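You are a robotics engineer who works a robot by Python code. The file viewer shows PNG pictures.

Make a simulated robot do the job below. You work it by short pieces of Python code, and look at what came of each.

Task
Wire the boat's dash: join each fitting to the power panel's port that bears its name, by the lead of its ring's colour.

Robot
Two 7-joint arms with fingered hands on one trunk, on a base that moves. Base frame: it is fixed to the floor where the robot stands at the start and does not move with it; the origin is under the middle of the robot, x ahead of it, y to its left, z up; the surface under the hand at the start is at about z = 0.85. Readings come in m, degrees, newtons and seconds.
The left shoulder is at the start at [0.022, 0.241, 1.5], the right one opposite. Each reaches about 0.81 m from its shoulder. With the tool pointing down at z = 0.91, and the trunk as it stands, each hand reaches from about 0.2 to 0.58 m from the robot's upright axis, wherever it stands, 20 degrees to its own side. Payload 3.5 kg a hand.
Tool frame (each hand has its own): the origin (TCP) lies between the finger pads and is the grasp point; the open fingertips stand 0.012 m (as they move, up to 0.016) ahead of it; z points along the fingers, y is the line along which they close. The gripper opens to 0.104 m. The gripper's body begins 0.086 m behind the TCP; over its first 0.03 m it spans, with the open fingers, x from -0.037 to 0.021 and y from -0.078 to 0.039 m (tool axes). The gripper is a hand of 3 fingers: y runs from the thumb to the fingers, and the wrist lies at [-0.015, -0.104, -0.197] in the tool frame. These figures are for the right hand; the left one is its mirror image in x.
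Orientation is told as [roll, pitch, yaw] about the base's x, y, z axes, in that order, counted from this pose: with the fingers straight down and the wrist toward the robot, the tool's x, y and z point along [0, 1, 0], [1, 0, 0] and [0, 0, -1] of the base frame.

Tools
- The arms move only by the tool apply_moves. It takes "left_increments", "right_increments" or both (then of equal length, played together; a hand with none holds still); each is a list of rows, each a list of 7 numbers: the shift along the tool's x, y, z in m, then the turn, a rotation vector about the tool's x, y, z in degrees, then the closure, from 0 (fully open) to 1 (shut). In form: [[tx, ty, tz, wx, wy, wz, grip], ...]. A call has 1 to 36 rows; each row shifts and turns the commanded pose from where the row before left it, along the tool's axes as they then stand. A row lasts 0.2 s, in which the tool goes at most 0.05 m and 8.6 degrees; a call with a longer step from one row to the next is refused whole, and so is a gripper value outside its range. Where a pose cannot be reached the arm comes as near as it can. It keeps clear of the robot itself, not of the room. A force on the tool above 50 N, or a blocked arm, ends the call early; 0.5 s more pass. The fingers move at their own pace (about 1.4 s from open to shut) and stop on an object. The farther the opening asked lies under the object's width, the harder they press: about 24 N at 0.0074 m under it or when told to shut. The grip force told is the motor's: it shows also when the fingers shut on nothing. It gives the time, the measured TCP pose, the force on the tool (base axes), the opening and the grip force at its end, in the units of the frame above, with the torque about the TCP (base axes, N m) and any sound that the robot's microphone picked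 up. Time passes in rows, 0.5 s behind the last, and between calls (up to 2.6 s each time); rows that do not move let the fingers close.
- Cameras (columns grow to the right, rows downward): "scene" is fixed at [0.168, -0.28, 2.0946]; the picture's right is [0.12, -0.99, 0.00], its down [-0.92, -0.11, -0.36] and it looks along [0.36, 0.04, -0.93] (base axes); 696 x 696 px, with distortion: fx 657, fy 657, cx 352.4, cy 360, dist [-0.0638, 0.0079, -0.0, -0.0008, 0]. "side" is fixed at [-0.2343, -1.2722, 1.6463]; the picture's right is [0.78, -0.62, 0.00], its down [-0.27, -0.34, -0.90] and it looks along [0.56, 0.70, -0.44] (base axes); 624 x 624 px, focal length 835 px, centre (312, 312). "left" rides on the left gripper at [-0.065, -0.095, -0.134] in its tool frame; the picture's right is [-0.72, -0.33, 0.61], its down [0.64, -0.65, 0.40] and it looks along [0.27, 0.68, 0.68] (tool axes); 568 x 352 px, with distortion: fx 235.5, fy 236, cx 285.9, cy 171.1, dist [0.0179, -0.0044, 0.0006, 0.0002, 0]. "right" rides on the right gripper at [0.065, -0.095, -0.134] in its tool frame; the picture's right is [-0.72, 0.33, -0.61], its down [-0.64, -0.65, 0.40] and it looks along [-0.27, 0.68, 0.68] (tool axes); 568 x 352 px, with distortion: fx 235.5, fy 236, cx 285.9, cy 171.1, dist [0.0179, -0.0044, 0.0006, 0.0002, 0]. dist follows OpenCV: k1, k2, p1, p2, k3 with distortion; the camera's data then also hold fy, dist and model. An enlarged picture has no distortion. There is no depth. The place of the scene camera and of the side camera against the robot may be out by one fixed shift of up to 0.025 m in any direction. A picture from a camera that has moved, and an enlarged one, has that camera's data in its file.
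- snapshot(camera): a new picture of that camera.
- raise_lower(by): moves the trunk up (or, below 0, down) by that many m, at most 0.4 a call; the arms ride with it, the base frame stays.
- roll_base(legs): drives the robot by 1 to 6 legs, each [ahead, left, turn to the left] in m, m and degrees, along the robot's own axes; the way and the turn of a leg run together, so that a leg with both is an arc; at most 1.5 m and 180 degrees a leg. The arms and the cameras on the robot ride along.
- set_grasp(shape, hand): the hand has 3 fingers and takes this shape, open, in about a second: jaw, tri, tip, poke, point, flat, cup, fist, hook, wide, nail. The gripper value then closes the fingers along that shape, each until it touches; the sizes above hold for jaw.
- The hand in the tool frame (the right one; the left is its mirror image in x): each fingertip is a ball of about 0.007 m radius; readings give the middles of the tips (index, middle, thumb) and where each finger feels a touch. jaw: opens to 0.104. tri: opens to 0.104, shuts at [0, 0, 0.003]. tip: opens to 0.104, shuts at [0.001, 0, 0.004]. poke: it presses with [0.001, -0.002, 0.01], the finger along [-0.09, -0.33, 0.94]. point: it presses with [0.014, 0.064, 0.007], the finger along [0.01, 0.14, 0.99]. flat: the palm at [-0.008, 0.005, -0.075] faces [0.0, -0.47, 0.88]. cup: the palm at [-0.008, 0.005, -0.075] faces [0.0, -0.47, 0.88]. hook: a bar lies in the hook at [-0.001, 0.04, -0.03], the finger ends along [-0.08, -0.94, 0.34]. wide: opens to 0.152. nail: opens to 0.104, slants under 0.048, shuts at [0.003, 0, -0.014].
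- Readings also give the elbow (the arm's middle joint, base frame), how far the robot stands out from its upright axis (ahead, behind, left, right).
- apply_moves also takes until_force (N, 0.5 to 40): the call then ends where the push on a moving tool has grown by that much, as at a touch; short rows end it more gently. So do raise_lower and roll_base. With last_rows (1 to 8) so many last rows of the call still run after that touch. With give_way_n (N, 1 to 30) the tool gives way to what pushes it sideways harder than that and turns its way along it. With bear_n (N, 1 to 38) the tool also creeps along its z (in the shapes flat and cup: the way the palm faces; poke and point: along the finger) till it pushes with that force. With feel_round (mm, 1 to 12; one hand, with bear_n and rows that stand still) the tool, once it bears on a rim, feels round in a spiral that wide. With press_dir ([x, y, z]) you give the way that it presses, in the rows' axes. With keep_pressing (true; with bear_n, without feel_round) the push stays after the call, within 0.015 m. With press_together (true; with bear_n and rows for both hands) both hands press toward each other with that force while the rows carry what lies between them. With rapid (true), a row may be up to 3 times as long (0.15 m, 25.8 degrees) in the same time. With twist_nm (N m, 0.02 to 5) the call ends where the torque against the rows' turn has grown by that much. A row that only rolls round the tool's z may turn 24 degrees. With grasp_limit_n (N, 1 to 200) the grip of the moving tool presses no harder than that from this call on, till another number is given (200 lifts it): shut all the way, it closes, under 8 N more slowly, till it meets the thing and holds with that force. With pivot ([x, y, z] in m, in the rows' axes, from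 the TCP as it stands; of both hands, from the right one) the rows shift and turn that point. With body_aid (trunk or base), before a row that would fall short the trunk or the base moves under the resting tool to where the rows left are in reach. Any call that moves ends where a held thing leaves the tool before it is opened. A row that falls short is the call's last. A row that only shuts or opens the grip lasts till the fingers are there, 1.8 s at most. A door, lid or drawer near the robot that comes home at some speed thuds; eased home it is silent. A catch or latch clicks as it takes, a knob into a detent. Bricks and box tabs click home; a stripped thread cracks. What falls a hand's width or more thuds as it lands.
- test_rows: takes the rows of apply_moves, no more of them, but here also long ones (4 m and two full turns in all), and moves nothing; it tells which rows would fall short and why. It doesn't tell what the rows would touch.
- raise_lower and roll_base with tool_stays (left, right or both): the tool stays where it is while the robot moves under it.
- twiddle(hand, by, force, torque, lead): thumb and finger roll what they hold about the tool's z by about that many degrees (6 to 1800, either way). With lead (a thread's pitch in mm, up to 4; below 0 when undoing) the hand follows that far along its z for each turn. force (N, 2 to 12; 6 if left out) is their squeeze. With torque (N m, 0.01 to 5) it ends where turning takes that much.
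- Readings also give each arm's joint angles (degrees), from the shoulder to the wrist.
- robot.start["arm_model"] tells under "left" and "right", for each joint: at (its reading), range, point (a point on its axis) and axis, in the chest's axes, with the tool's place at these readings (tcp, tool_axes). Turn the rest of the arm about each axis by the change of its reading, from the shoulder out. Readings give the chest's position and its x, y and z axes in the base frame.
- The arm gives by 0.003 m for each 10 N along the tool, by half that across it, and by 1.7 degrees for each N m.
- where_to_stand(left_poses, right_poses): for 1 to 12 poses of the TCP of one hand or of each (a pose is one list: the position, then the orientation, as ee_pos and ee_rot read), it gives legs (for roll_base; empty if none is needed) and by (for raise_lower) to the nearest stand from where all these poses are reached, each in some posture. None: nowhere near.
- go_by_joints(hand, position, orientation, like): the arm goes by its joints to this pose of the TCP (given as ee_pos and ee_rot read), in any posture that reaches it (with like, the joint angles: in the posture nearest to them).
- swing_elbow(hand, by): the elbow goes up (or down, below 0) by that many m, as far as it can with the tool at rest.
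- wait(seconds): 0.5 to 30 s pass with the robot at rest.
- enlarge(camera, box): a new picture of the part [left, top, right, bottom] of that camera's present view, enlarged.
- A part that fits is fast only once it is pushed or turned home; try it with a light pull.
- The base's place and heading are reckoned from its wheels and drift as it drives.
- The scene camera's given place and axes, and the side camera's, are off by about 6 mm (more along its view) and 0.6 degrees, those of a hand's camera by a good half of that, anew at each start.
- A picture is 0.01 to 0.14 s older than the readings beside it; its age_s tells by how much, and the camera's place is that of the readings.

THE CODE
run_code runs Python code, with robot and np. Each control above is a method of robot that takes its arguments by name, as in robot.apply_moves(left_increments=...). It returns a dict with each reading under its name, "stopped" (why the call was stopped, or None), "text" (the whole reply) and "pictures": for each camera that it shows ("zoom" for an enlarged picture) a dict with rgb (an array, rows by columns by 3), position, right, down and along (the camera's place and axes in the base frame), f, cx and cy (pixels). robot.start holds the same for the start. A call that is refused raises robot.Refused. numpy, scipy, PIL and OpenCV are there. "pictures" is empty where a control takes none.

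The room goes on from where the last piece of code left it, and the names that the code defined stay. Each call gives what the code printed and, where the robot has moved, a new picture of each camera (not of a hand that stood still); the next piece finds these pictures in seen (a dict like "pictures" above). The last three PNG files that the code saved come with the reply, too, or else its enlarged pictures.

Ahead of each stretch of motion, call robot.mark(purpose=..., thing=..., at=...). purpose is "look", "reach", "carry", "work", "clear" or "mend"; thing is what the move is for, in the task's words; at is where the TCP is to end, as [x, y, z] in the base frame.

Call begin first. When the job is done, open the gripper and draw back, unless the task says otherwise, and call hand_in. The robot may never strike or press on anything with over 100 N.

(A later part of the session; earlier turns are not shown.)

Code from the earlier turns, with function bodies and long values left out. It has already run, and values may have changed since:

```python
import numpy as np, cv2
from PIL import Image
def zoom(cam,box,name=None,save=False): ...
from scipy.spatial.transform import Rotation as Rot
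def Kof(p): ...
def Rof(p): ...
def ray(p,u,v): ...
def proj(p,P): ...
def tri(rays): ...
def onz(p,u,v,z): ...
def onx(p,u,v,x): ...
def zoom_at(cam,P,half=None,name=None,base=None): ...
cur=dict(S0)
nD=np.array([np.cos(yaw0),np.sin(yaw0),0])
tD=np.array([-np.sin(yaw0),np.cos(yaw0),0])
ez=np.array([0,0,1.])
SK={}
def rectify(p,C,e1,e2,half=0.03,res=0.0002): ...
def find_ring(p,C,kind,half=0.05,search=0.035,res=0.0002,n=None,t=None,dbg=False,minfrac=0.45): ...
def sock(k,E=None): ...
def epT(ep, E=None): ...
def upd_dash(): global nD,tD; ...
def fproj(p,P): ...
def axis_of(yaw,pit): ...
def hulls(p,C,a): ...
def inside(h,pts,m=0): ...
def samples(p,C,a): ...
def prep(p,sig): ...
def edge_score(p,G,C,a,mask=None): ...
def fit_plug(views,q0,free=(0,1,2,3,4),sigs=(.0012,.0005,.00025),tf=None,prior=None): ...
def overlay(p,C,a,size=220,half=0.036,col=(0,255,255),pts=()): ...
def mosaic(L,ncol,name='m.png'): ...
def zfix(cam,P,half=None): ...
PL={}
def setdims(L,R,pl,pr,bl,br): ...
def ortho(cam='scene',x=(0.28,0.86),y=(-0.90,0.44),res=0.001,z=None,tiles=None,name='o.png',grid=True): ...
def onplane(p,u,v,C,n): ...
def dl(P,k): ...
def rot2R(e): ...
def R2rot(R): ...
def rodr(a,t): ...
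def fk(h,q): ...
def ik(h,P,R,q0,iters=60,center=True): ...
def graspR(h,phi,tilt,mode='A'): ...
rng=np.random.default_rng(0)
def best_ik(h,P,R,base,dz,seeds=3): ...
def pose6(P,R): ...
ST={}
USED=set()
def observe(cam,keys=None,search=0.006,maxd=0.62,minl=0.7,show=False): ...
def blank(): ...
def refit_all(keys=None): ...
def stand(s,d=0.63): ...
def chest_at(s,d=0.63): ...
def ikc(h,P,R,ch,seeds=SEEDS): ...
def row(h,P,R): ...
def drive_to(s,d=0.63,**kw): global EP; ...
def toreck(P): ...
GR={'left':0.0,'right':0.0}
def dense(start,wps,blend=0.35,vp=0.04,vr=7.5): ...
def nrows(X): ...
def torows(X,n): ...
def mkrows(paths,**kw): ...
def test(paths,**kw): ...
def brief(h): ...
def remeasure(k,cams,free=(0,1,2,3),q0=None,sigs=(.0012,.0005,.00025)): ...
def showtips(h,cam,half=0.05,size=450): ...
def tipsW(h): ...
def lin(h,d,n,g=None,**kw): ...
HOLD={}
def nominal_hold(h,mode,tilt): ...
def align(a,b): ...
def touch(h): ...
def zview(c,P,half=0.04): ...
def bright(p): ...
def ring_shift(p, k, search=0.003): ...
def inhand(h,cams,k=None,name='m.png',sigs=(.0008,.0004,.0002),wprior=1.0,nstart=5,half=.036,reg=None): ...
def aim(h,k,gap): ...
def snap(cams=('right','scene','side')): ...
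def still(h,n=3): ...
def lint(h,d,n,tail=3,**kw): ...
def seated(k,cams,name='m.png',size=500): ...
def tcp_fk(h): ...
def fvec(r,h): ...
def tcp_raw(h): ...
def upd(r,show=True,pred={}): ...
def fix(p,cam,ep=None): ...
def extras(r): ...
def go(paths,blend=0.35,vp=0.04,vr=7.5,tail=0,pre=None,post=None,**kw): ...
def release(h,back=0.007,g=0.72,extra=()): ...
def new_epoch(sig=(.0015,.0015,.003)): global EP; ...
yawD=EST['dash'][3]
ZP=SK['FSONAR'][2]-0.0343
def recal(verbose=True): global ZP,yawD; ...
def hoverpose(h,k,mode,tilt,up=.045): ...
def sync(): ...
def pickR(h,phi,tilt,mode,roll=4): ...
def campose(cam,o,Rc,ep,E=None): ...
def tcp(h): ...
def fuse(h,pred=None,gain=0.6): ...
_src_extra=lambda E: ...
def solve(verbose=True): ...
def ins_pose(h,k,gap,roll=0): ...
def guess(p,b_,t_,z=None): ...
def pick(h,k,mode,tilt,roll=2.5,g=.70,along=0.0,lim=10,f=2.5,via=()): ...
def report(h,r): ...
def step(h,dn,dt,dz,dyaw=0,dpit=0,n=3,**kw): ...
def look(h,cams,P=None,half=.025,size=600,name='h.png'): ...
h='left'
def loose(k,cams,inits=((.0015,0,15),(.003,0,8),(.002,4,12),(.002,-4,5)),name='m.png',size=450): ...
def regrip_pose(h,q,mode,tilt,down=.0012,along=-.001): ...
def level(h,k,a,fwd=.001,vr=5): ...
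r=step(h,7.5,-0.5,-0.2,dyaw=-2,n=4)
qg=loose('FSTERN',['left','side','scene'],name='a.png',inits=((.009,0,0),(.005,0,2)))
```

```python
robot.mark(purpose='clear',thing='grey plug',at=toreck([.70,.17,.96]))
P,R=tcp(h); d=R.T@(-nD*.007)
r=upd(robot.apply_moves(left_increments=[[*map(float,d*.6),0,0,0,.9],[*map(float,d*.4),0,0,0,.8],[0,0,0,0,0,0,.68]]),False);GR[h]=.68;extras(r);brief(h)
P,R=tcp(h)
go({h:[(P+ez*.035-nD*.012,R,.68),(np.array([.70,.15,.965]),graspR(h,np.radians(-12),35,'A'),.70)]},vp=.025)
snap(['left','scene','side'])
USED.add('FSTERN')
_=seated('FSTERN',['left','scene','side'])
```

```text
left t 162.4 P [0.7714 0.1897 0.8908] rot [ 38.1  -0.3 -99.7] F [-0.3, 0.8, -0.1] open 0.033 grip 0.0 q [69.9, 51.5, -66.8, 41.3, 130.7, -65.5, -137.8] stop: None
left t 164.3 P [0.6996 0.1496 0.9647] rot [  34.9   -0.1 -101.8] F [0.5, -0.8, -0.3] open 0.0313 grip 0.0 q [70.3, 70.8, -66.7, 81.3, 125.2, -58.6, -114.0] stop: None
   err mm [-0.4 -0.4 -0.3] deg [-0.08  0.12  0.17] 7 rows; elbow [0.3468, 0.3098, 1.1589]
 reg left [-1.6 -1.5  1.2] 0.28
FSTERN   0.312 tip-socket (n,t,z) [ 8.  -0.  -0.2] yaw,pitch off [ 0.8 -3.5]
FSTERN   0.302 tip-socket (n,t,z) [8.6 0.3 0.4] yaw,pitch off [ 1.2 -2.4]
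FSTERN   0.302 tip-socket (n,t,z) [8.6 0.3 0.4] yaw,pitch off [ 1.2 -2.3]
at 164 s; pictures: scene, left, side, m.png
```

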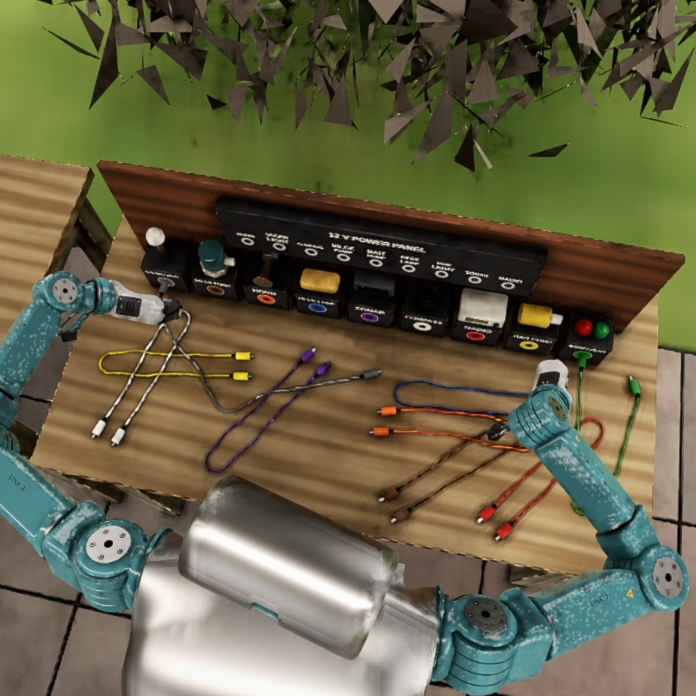

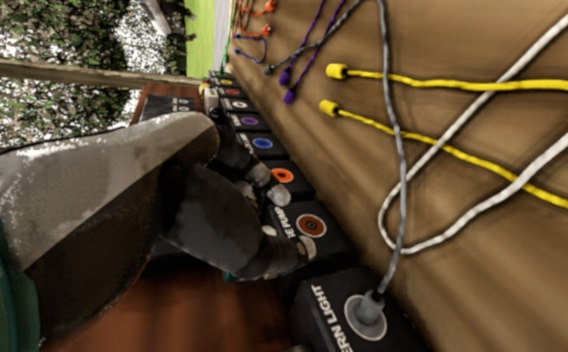

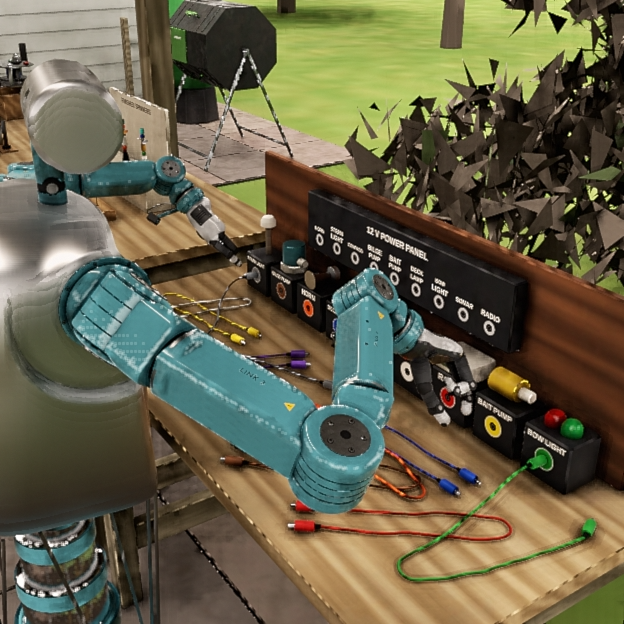

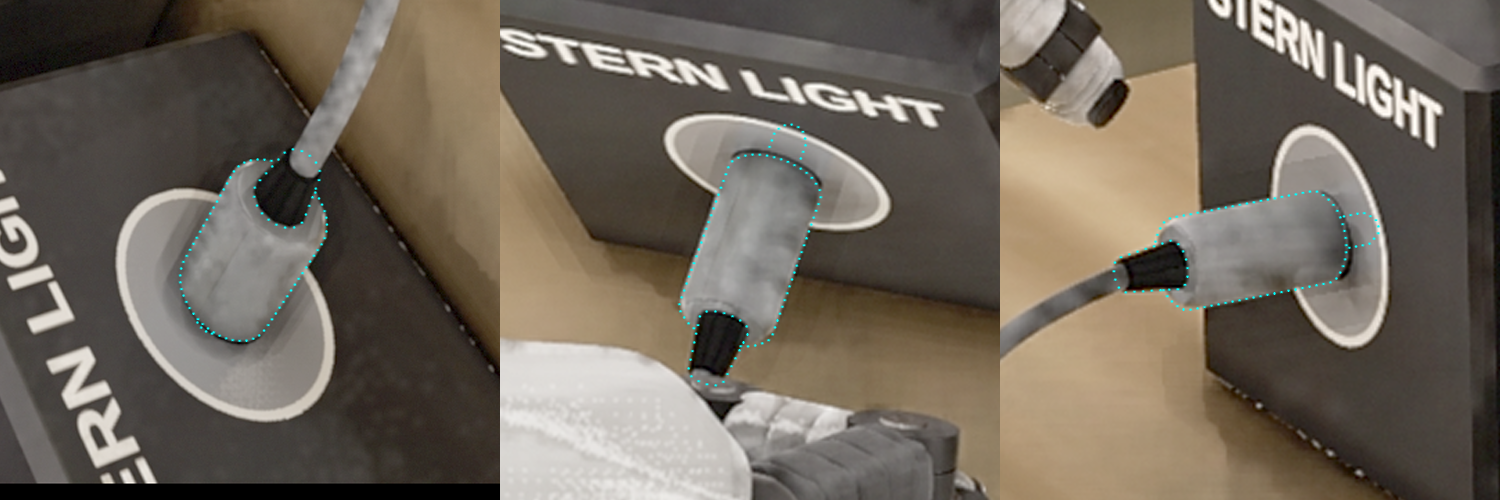

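```python
L=[]
for k,c in [('FSTERN','side'),('FSTERN','scene'),('FSTERN','left'),('FBOW','side'),('FBOW','scene')]:
    v=bright(zview(c,SK[k],.025)); L.append(overlay(v,SK[k]-nD*.008,None,size=450,half=.026))
mosaic(L,3,'h.png')
for k in ['FSTERN','FBOW']: _=seated(k,['scene','side'],name=None)
```

```text
FSTERN   0.332 tip-socket (n,t,z) [ 8.8 -0.4  0.7] yaw,pitch off [-0.3 -1.6]
FSTERN   0.331 tip-socket (n,t,z) [ 8.8 -0.4  0.6] yaw,pitch off [-0.4 -1.8]
FSTERN   0.327 tip-socket (n,t,z) [ 8.2  0.5 -0.6] yaw,pitch off [ 1.5 -4.1]
FBOW   0.337 tip-socket (n,t,z) [ 9.2 -0.   0.2] yaw,pitch off [-1.9 -0.3]
FBOW   0.336 tip-socket (n,t,z) [ 9.2 -0.   0.3] yaw,pitch off [-1.8 -0.2]
FBOW   0.336 tip-socket (n,t,z) [9.2 0.1 0.5] yaw,pitch off [-1.6  0.4]
at 164 s; pictures: h.png
```

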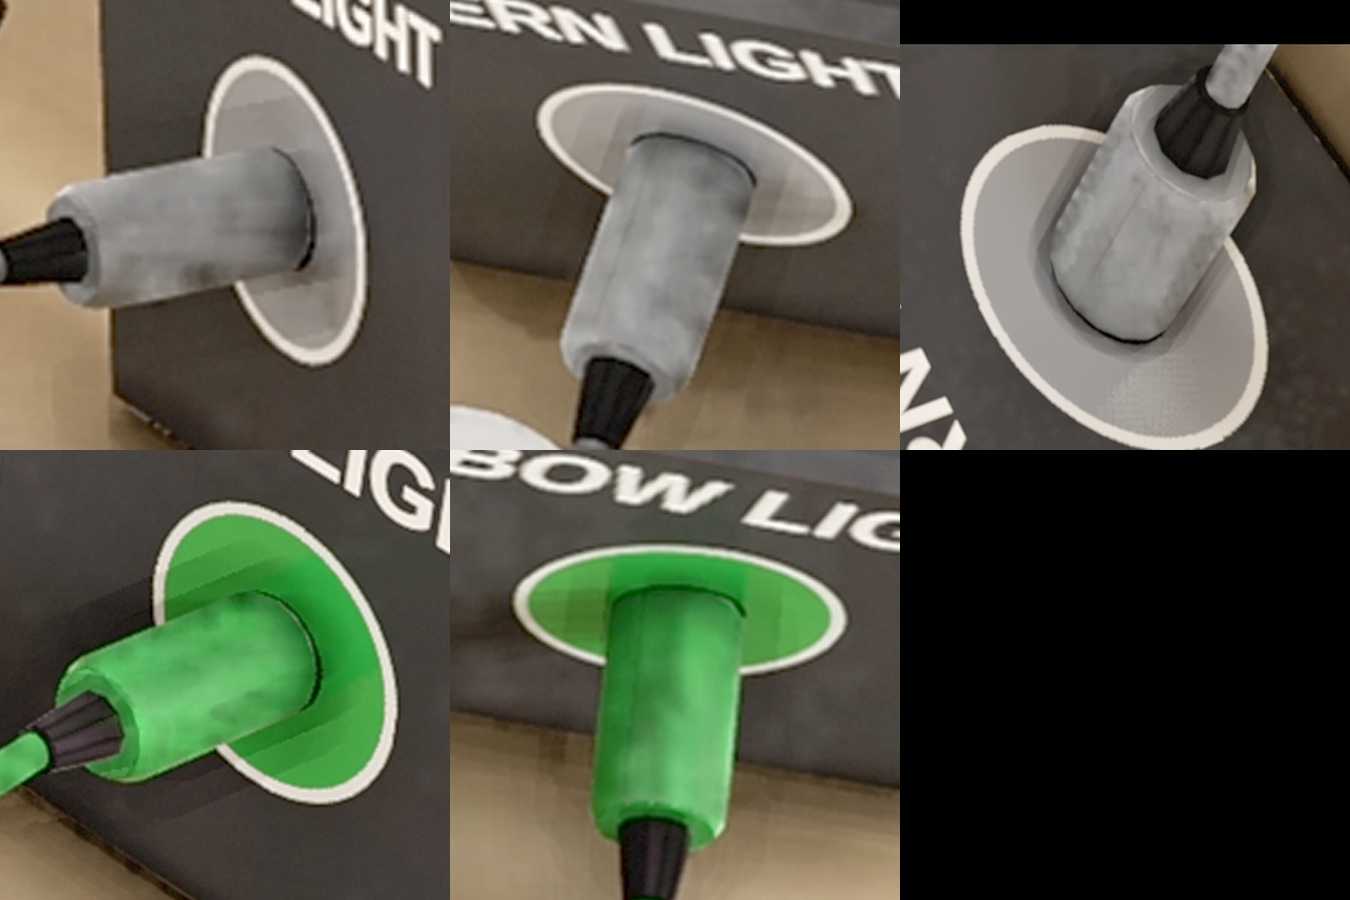

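```python
observe('left',search=.006);recal()
ZT=ZP-.0075
o=ortho()
```

```text
left {'FBILGE': (2.0, -0.1, 18.12), 'FHORN': (2.4, 0.2, 18.15), 'FDECK': (2.9, 0.5, 18.2), 'FSONAR': (3.4, 0.6, 18.29)}
dash [ 748.7 -241.8  891.6  -84.8] +- [0.9 0.9 0.5 1.8]
right [-1.4 -4.2 -4.  -1.2 -1.8  5. ] +- [0.8 0.8 0.9 2.1 1.9 1.6]
left [ 3.2  0.6  4.  -2.3  2.6 -0.9] +- [0.6 0.7 0.6 1.6 1.2 1.2]
ep2 [-2.4  0.7 -0.4] +- [0.8 1.1 1.7]
bleft [ 0.2 -0.3 -0.4] +- [0.6 0.6 0.6]
bright [-0.2  0.3  0.3] +- [0.6 0.6 0.6]
r0:17:0.9 l0:16:1.5 r0:6:1.3 l0:8:1.0 r1:3:0.7 l1:10:0.9 r1:1:0.7 r1:1:0.6 r2:1:1.3 l2:10:0.8 l2:4:1.3 l2:2:0.4 l2:1:0.9 l2:4:1.1 cost 25.9
at 164 s; pictures: o.png
```

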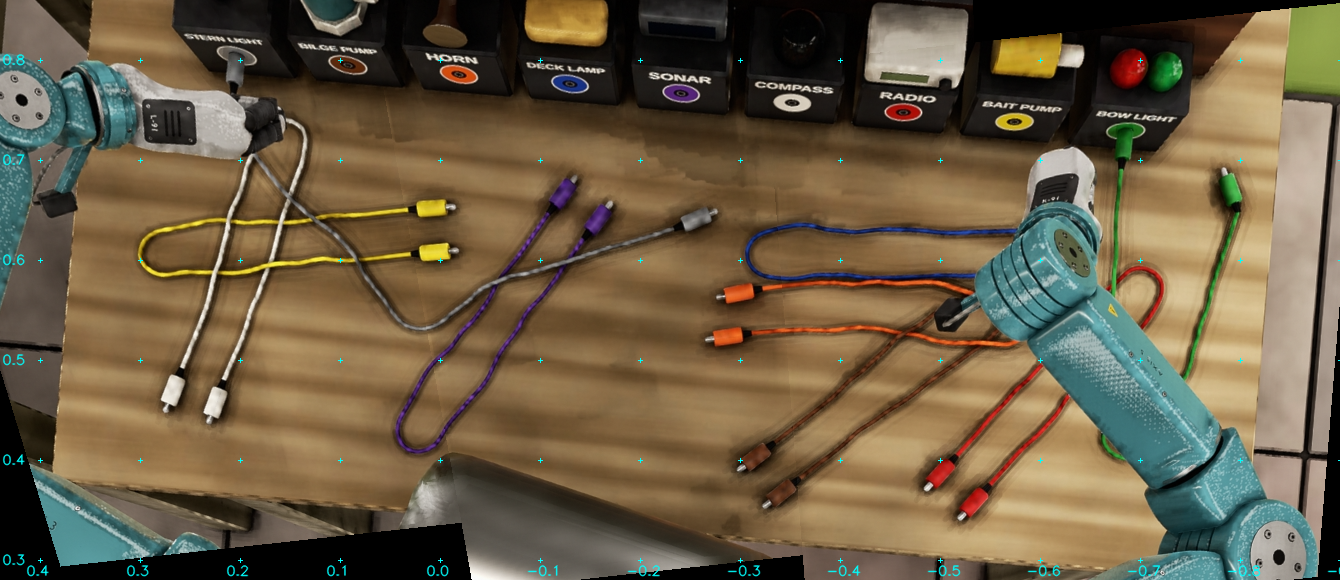

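```python
L=[]
for k in ['purple1','purple2']:
    q0=PL[k].copy();q0[2]=ZP
    q,l=remeasure(k,['scene','left'],free=(0,1,3),q0=q0);L+=l;PL[k]=q
mosaic(L,4,'a.png')
h='left';P,R=hoverpose(h,'purple2','A',35,.035); R=pickR(h,PL['purple2'][3],35,'A',2)
robot.mark(purpose='reach',thing='purple lead',at=toreck(PL['purple2'][:3]))
wp=[(np.array([.64,-.08,.945]),R,.75),(P,R,.75)]
test({h:wp+[(PL['purple2'][:3],R,.75),(SK['FSONAR']-nD*.01,graspR(h,yawD,35,'A'),1)]})
r=go({h:wp},vp=.035,tail=1)
snap(['left','scene'])
q,l=remeasure('purple2',['left'],free=(0,1));mosaic(l,1,'b.png')
```

```text
purple1 ['scene', 'left'] [ 0.6649 -0.1227  0.8573] [-36.9   0. ] score 0.29 moved mm [ 2.4 -1.3  0. ]
purple2 ['scene', 'left'] [ 0.639  -0.1576  0.8573] [-37.5   0. ] score 0.33 moved mm [0.9 0.3 0. ]
16 rows: every row is in reach | left fingertips at the last pose, as now bent (base frame): [[0.74, -0.265, 0.889], [0.721, -0.236, 0.936], [0.744, -0.218, 0.89]]
left t 167.2 P [ 0.6291 -0.1501  0.8923] rot [  34.9    2.1 -127.4] F [-0.2, 0.0, 0.0] open 0.0265 grip 0.1 q [72.3, 42.6, -81.2, 96.4, 102.8, -45.3, -96.5] stop: None
   err mm [-0.4  0.3 -0.1] deg [0.14 0.02 0.08] 13 rows; elbow [0.4429, 0.2089, 1.1069]
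purple2 ['left'] [ 0.6408 -0.1608  0.8573] [-37.5   0. ] score 0.34 moved mm [ 1.8 -3.2  0. ]
at 167 s; pictures: scene, left, side, a.png, b.png
```

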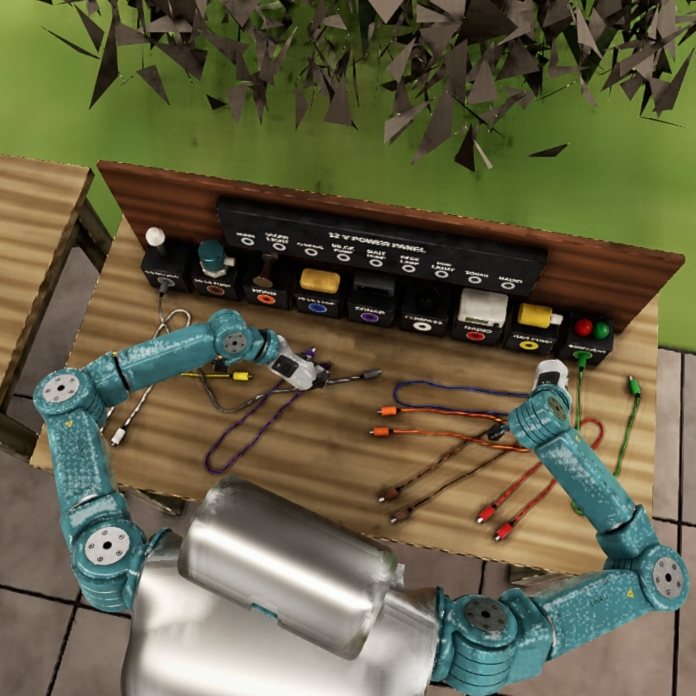

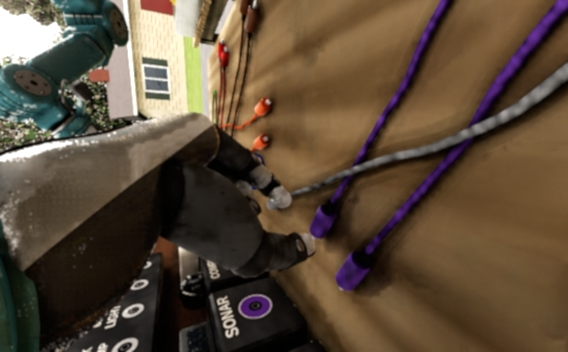

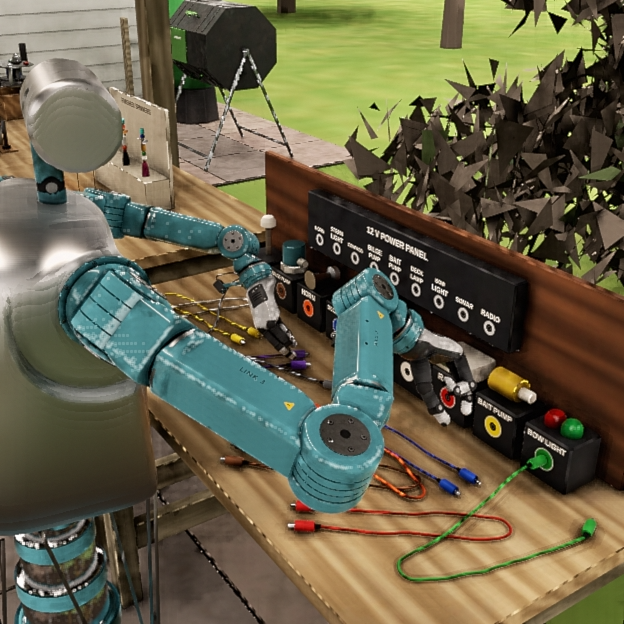

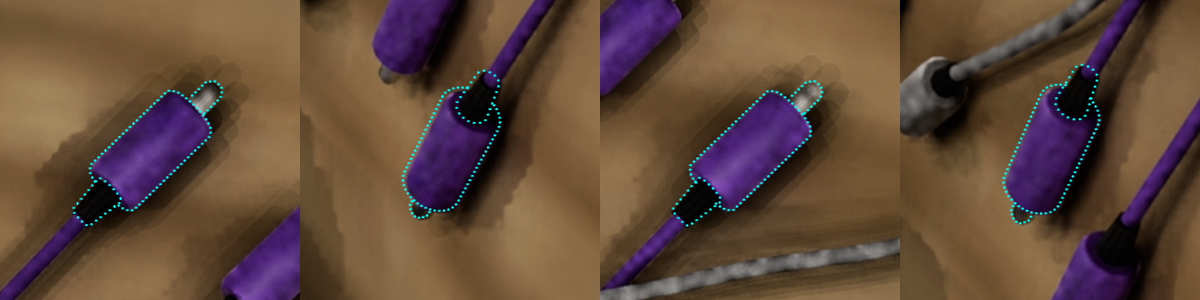

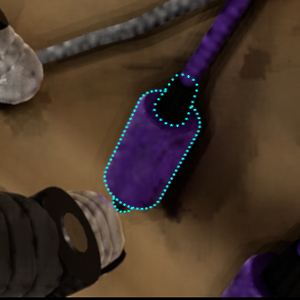

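```python
def descend(h,k,mode,tilt,roll=2,g=.75,along=0.0,f=3,via=()):
    q=PL[k]; C=np.r_[q[:2],ZP]; a=axis_of(q[3],0); R=pickR(h,q[3],tilt,mode,roll)
    G=C+a*along-R@np.array([0,-.0015,.0035])
    r=go({h:list(via)+[(G+ez*.02,R,g),(G+ez*.006,R,g)]},vp=.02,vr=6,blend=.25)
    if r['stopped']: return r
    P,R=tcp(h); d=G-ez*.005-P; n=8; dh=d*[1,1,0]; dv=d*[0,0,1]
    r=upd(robot.apply_moves(**{h+'_increments':[[*map(float,R.T@(dv/n+(dh if i==0 else 0))),0,0,0,g] for i in range(n)]},until_force=f),False); extras(r); brief(h)
    print('TCP over table mm',round((tcp(h)[0][2]-ZP+.0075)*1000,1)); return r
def close(h,k,mode,tilt,lim=24,press=.0012):
    q=PL[k]; C=np.r_[q[:2],ZP]; a=axis_of(q[3],0); P,R=tcp(h); d=R.T@(-ez*press)
    r=upd(robot.apply_moves(**{h+'_increments':[[*map(float,d),0,0,0,.82]]+[[0,0,0,0,0,0,1.]]*3},grasp_limit_n=lim),False); GR[h]=1.; extras(r); brief(h)
    P,R=tcp(h); c=R.T@(C-P); c[1]=-.0015
    HOLD[h]=dict(c=c,a=R.T@a,mode=mode,tilt=tilt); print('c',np.round(c*1000,1)); return r
r=descend(h,'purple2','A',35)
snap(['left']);look(h,['left'],PL['purple2'][:3],half=.03)
```

```text
left t 168.2 P [ 0.6366 -0.1576  0.8668] rot [  35.     2.2 -127.3] F [-0.5, 0.4, 0.6] open 0.0265 grip 0.1 q [70.5, 40.1, -81.0, 92.6, 102.5, -44.6, -98.8] stop: None
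   err mm [0.2 0.1 0.7] deg [ 0.16 -0.12  0.17] 3 rows; elbow [0.4493, 0.1975, 1.0876]
  >> left_touch: [[-0.0036, 0.0218, 0.0117], -, -] | stopped in row 6 (left hand): the force on the tool changed by as much as was asked; the commanded pose now lies on the row's line, as far along as the tool got
left t 169.9 P [ 0.6365 -0.1585  0.863 ] rot [  35.     2.  -127.3] F [-0.2, 0.6, 0.9] open 0.0258 grip 0.1 q [69.9, 39.9, -80.9, 92.4, 102.2, -44.3, -99.1] stop: stopped in row 6 (left hand): the force on the tool changed by as much as was asked; the commanded pose now lies on the row's line, as far along as the tool got
TCP over table mm 13.2
at 170 s; pictures: scene, left, side, h.png
```

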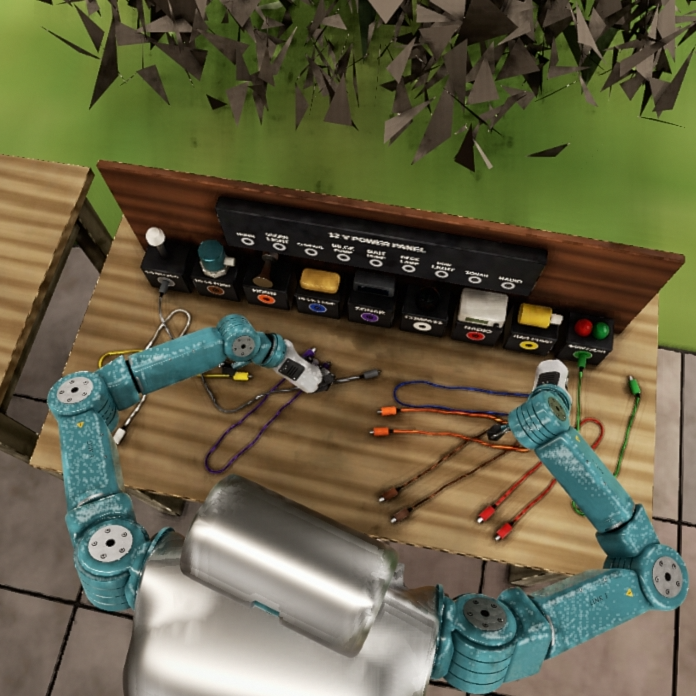

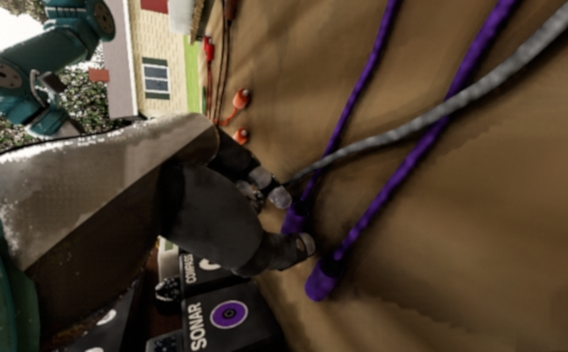

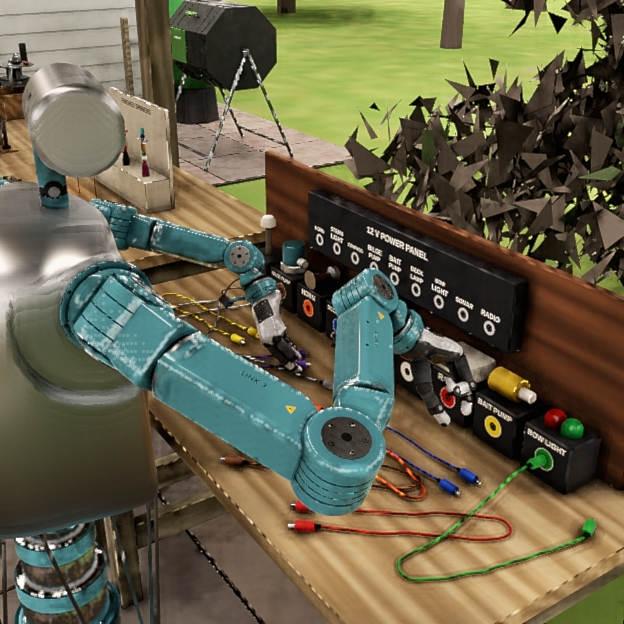

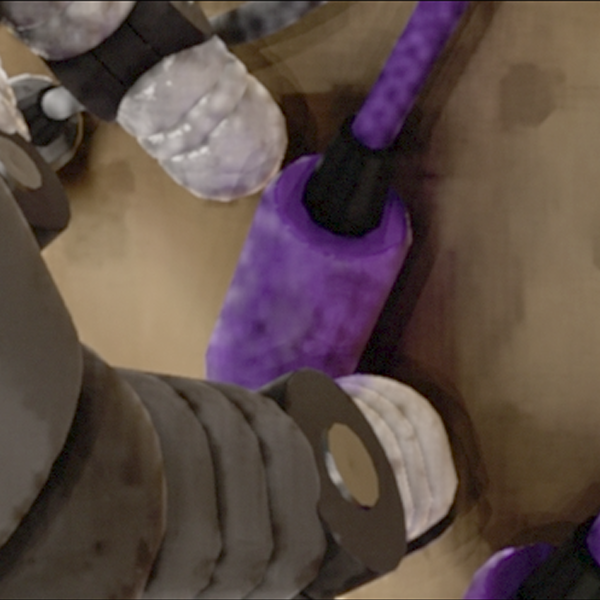

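```python
q=PL['purple2'];P,R=tcp(h); R2=pickR(h,q[3],35,'A',0); w=np.degrees(Rot.from_matrix(R.T@R2).as_rotvec()); d=R.T@(-ez*.002)
r=upd(robot.apply_moves(left_increments=[[*map(float,d),*map(float,w),.75],[0,0,0,0,0,0,.82]]+[[0,0,0,0,0,0,1.]]*4,grasp_limit_n=24),False);GR[h]=1.;extras(r);brief(h)
P,R=tcp(h);HOLD[h]=dict(c=R.T@(np.r_[q[:2],ZP]-P),a=R.T@axis_of(q[3],0),mode='A',tilt=35);HOLD[h]['c'][1]=-.001;print(HOLD[h])
snap(['left']);look(h,['left'],PL['purple2'][:3],half=.03)
```

```text
>> left_mean force: [0.08, -0.09, 1.86] | left_touch: [[-0.0019, 0.0076, 0.0032], -, [-0.0007, -0.0074, 0.0036]] | right_mean force: [-0.04, 0.09, 0.12]
left t 171.7 P [ 0.6363 -0.1587  0.8625] rot [  35.1   -0.1 -127.9] F [1.0, -0.2, 3.0] open 0.019 grip 14.1 q [68.6, 39.6, -79.3, 90.5, 105.7, -45.4, -102.8] stop: None
{'c': array([-0.0018, -0.001 ,  0.0051]), 'a': array([ 0.8181, -0.0074,  0.575 ]), 'mode': 'A', 'tilt': 35}
at 172 s; pictures: scene, left, side, h.png
```

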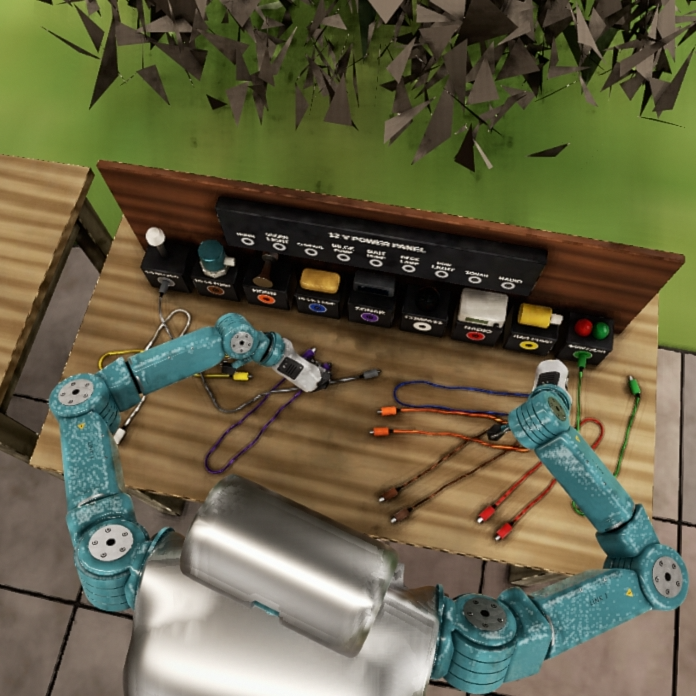

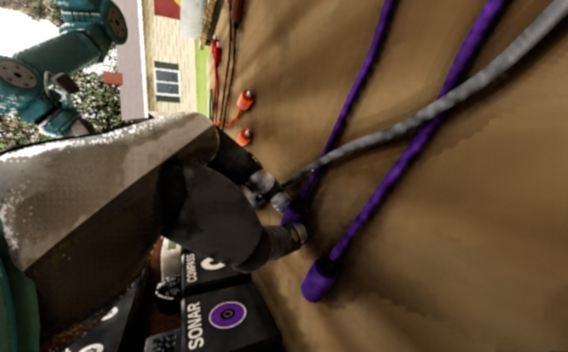

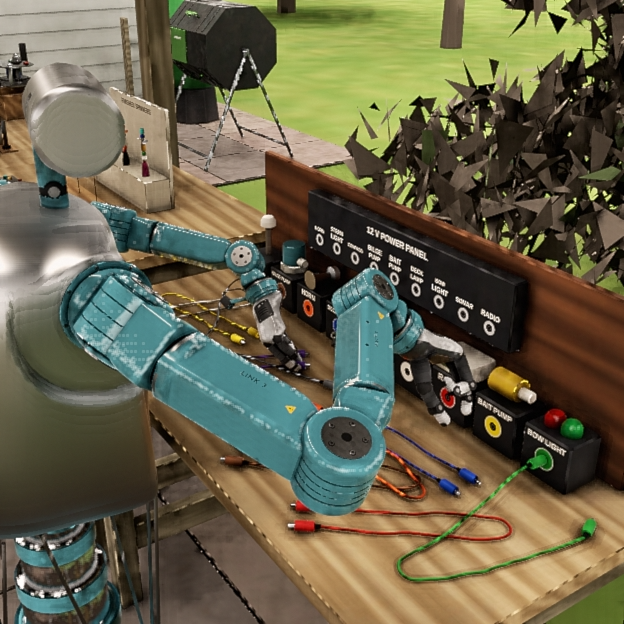

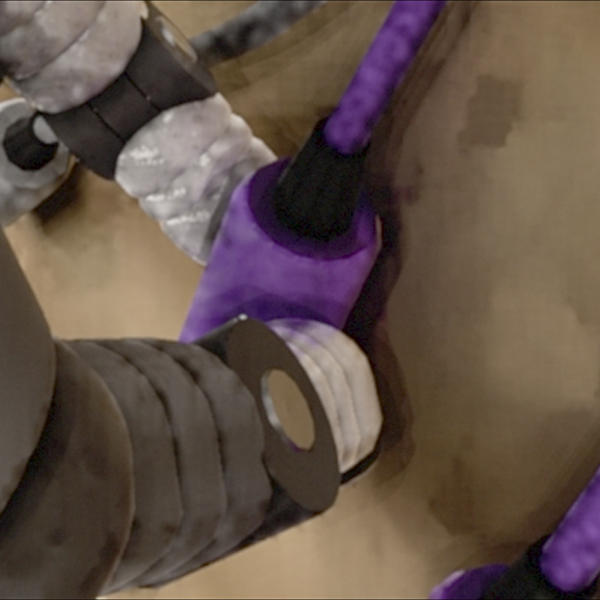

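```python
def register(cam,k,maxd=.26):
    base=fix(cur[cam],cam); H,W=base['rgb'].shape[:2]; A=np.eye(3)/.0012**2; b=np.zeros(3); info=[]
    for kk in sorted(SK,key=lambda x:np.linalg.norm(SK[x]-SK[k])):
        if np.linalg.norm(SK[kk]-SK[k])>maxd or len(info)>=4: break
        v=SK[kk]-base['position']; d=np.linalg.norm(v)
        if v@base['along']<.3*d or v@nD<.15*d: continue
        u,w=proj(base,SK[kk])
        if not(15<u<W-15 and 15<w<H-15): continue
        p=zview(cam,SK[kk],.03); _,sh,s=ring_shift(p,kk,.0035)
        if s>(.3 if kk!=k else .24):
            e=v/d; M=np.eye(3)-np.outer(e,e); sg=.0003+.002*np.linalg.norm(SK[kk]-SK[k])+.0003*(s<.35)
            A+=M/sg**2; b+=M@sh/sg**2; info.append((kk,np.round(sh*1000,1).tolist(),round(float(s),2)))
    sh=np.linalg.solve(A,b); print(' reg',cam,np.round(sh*1000,1),info); return sh
def views_at(cams,C,k):
    vs=[]
    for c in cams:
        v=dict(zview(c,C))
        if c in('left','right') and k: v['position']=v['position']+register(c,k)
        vs.append(bright(v))
    return vs
def inhand(h,cams,k=None,name='m.png',sigs=(.0008,.0004,.0002),wprior=1.0,nstart=4,size=500):
    P,R=tcp(h); H=HOLD[h]; C=P+R@H['c']; a=R@H['a']
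    vs=views_at(cams,C+a*.008,k)
    q0=np.r_[C,np.arctan2(a[1],a[0]),np.arcsin(a[2])]
    y=R[:,1]; up=np.cross(a,y); C0=C.copy()
    def prior(q):
        d=q[:3]-C0; ax=axis_of(q[3],q[4])
        return wprior*0.004*((d@y/.002)**2+(d@up/.002)**2+(d@a/.004)**2+(ax@y/.06)**2+(ax@up/.08)**2)
    res=[]
    for i in range(nstart):
        qq=q0+(i>0)*rng.normal(size=5)*[.001,.001,.001,.04,.04]
        q,s=fit_plug(vs,qq,prior=prior,sigs=sigs); res.append((s,q))
    res.sort(key=lambda t:-t[0])
    for s,q in res[:3]:
        d=q[:3]+axis_of(*q[3:])*.023-(SK[k] if k else 0); print('  %.3f'%s,'tip-socket (n,t,z)',np.round(np.array([d@nD,d@tD,d[2]])*1000,1),'yaw,pitch off',np.round(np.degrees([q[3]-yawD,q[4]]),1))
    s,q=res[0]; C=q[:3]; a=axis_of(*q[3:])
    H['c']=R.T@(C-P); H['a']=R.T@a
    print('in hand c mm',np.round(H['c']*1000,1),'below TCP',round((P-C)[2]*1000,1),'tilt',round(np.degrees(np.arctan2(H['a'][2],abs(H['a'][0]))),1),'skew',round(np.degrees(np.arcsin(H['a'][1])),1))
    mosaic([overlay(v,C,a,size=size,half=.045,pts=[SK[k]] if k else ()) for v in vs],len(vs),name)
    return vs
KCUR='FSONAR';P,R=tcp(h);P2,R2=ins_pose(h,KCUR,0.007)
robot.mark(purpose='carry',thing='purple lead to sonar',at=toreck(P2))
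r=go({h:[(P+ez*.03,R,1.),(P2-nD*.02+ez*.003,R2,1.),(P2,R2,1.)]},vp=.022,vr=6,tail=1)
if not r['stopped']:
    snap(['left','scene','side'])
    vs=inhand(h,['left','scene'],KCUR)
```

```text
>> left_touch: [[-0.0009, 0.0069, 0.004], -, [-0.001, -0.0066, 0.0041]]
left t 174.1 P [ 0.7174 -0.2408  0.8956] rot [ 34.8   0.  -95.3] F [0.1, 0.1, 0.4] open 0.0132 grip 10.5 q [76.8, 22.6, -84.3, 82.7, 62.7, -36.7, -37.6] stop: None
   err mm [ 0.1 -0.7 -1.2] deg [ 0.03  0.3  -0.04] 11 rows; elbow [0.4873, 0.1141, 1.0964]
 reg left [-0.9 -0.2 -0.7] [('FRADIO', [-1.2, -0.4, -1.0], 0.57)]
  0.137 tip-socket (n,t,z) [-5.5 -1.8 -1.3] yaw,pitch off [-1.1  4.3]
  0.130 tip-socket (n,t,z) [-4.8 -1.5 -3.1] yaw,pitch off [-0.3  1.9]
  0.129 tip-socket (n,t,z) [-4.9 -1.6 -3.2] yaw,pitch off [-0.5  1.8]
in hand c mm [-1.6 -0.3  7.4] below TCP 7.0 tilt 30.5 skew 0.6
at 175 s; pictures: scene, left, side, m.png
```

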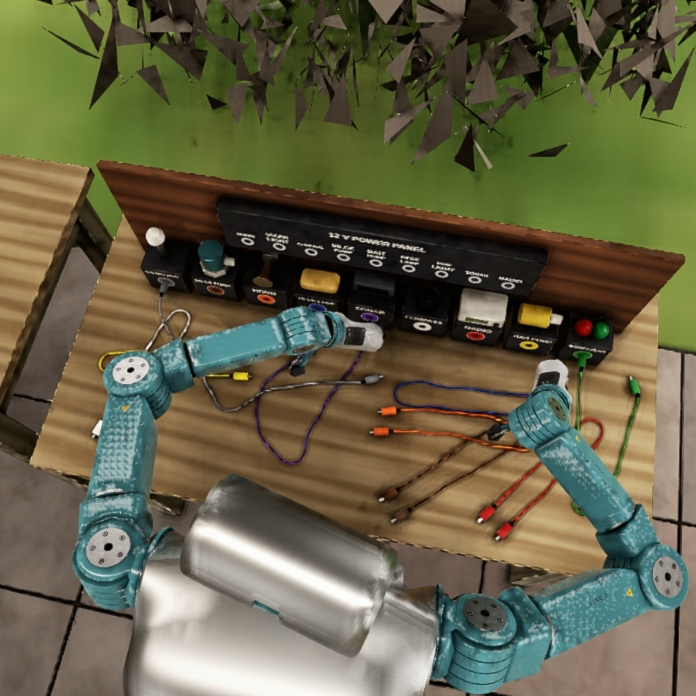

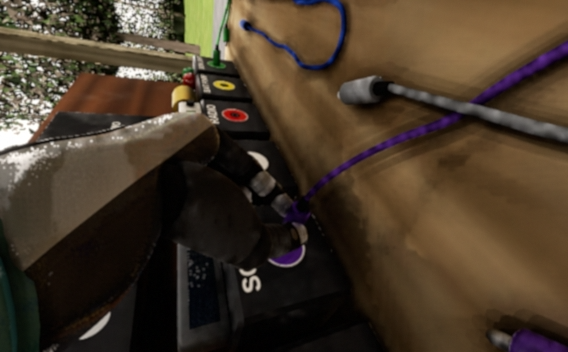

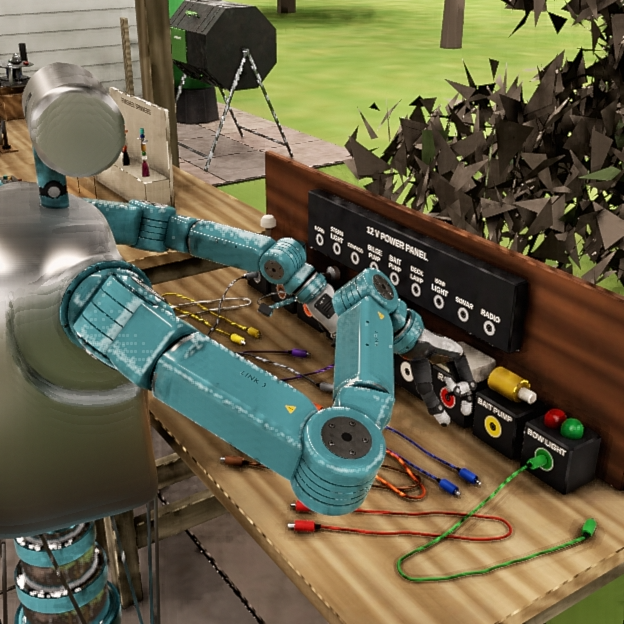

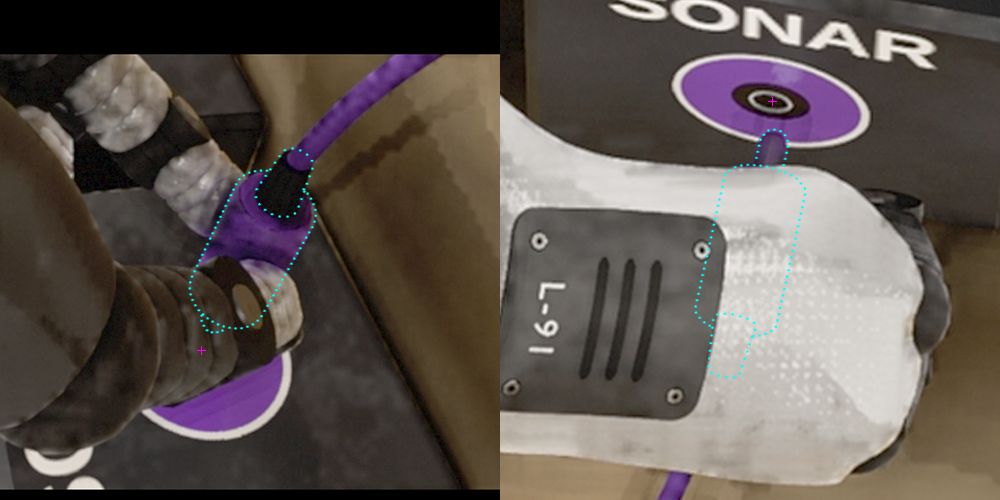

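```python
import inspect
snap(('left','scene','side','right'))
print(HOLD)
ortho()
look('left',['left','scene'],P=SK['FSONAR']-nD*.02,half=.035)
brief('left'); print(ST['left_fingertips'],ST.get('left_touch'))
```

```text
{'right': {'c': array([-0.0001, -0.0038, -0.0003]), 'a': array([ 0.8181, -0.1087,  0.5648]), 'mode': 'B', 'tilt': 40}, 'left': {'c': array([-0.0016, -0.0003,  0.0074]), 'a': array([0.8617, 0.0105, 0.5074]), 'mode': 'A', 'tilt': 35}}
left t 174.1 P [ 0.7174 -0.2408  0.8956] rot [ 34.8   0.  -95.3] F [0.1, 0.1, 0.4] open 0.0132 grip 10.5 q [76.8, 22.6, -84.3, 82.7, 62.7, -36.7, -37.6] stop: None
[[-0.0008, 0.011, 0.0038], [0.0076, -0.0027, -0.0588], [-0.0006, -0.0126, 0.0027]] [[-0.0009, 0.0069, 0.004], None, [-0.001, -0.0066, 0.0041]]
at 175 s; pictures: o.png, h.png
```

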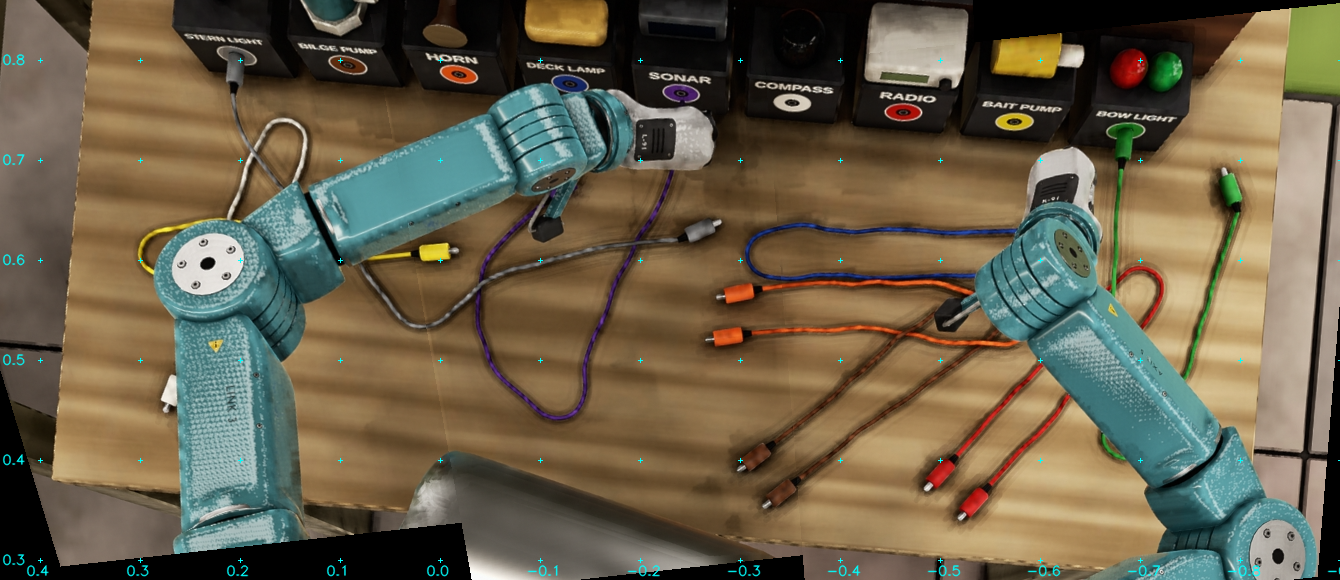

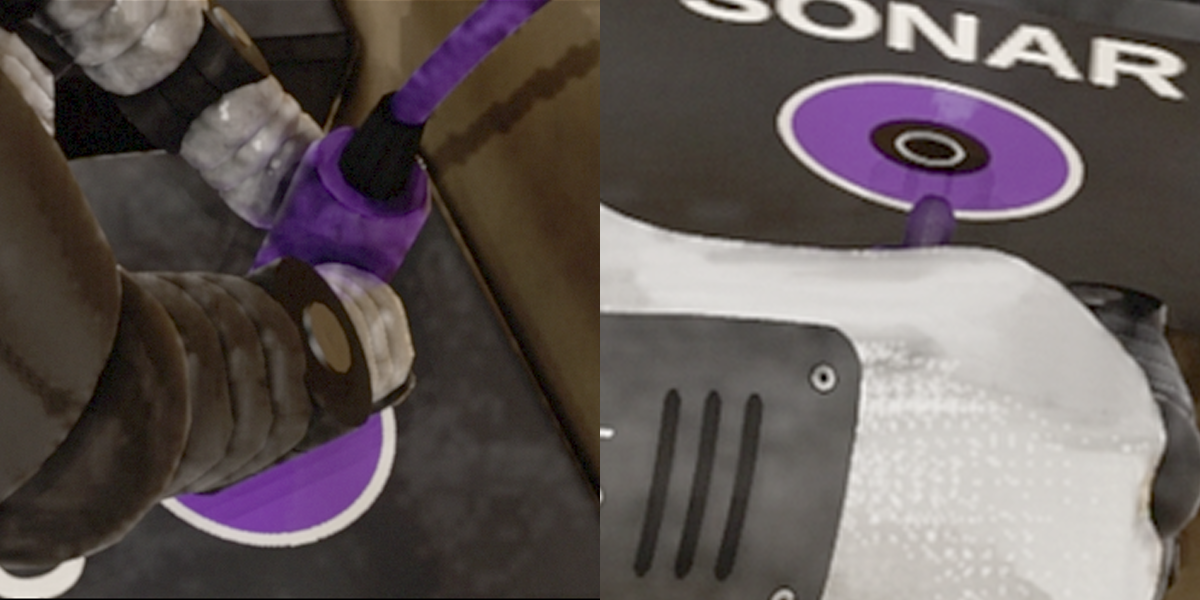

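```python
Image.fromarray(cur['right']['rgb']).resize((1136,704)).save('a.png'); Image.fromarray(cur['side']['rgb']).resize((936,936)).save('b.png')
print(proj(fix(cur['right'],'right'),SK['FSONAR']))
```

```text
[  58.073  -352.8852]
at 175 s; pictures: a.png, b.png
```

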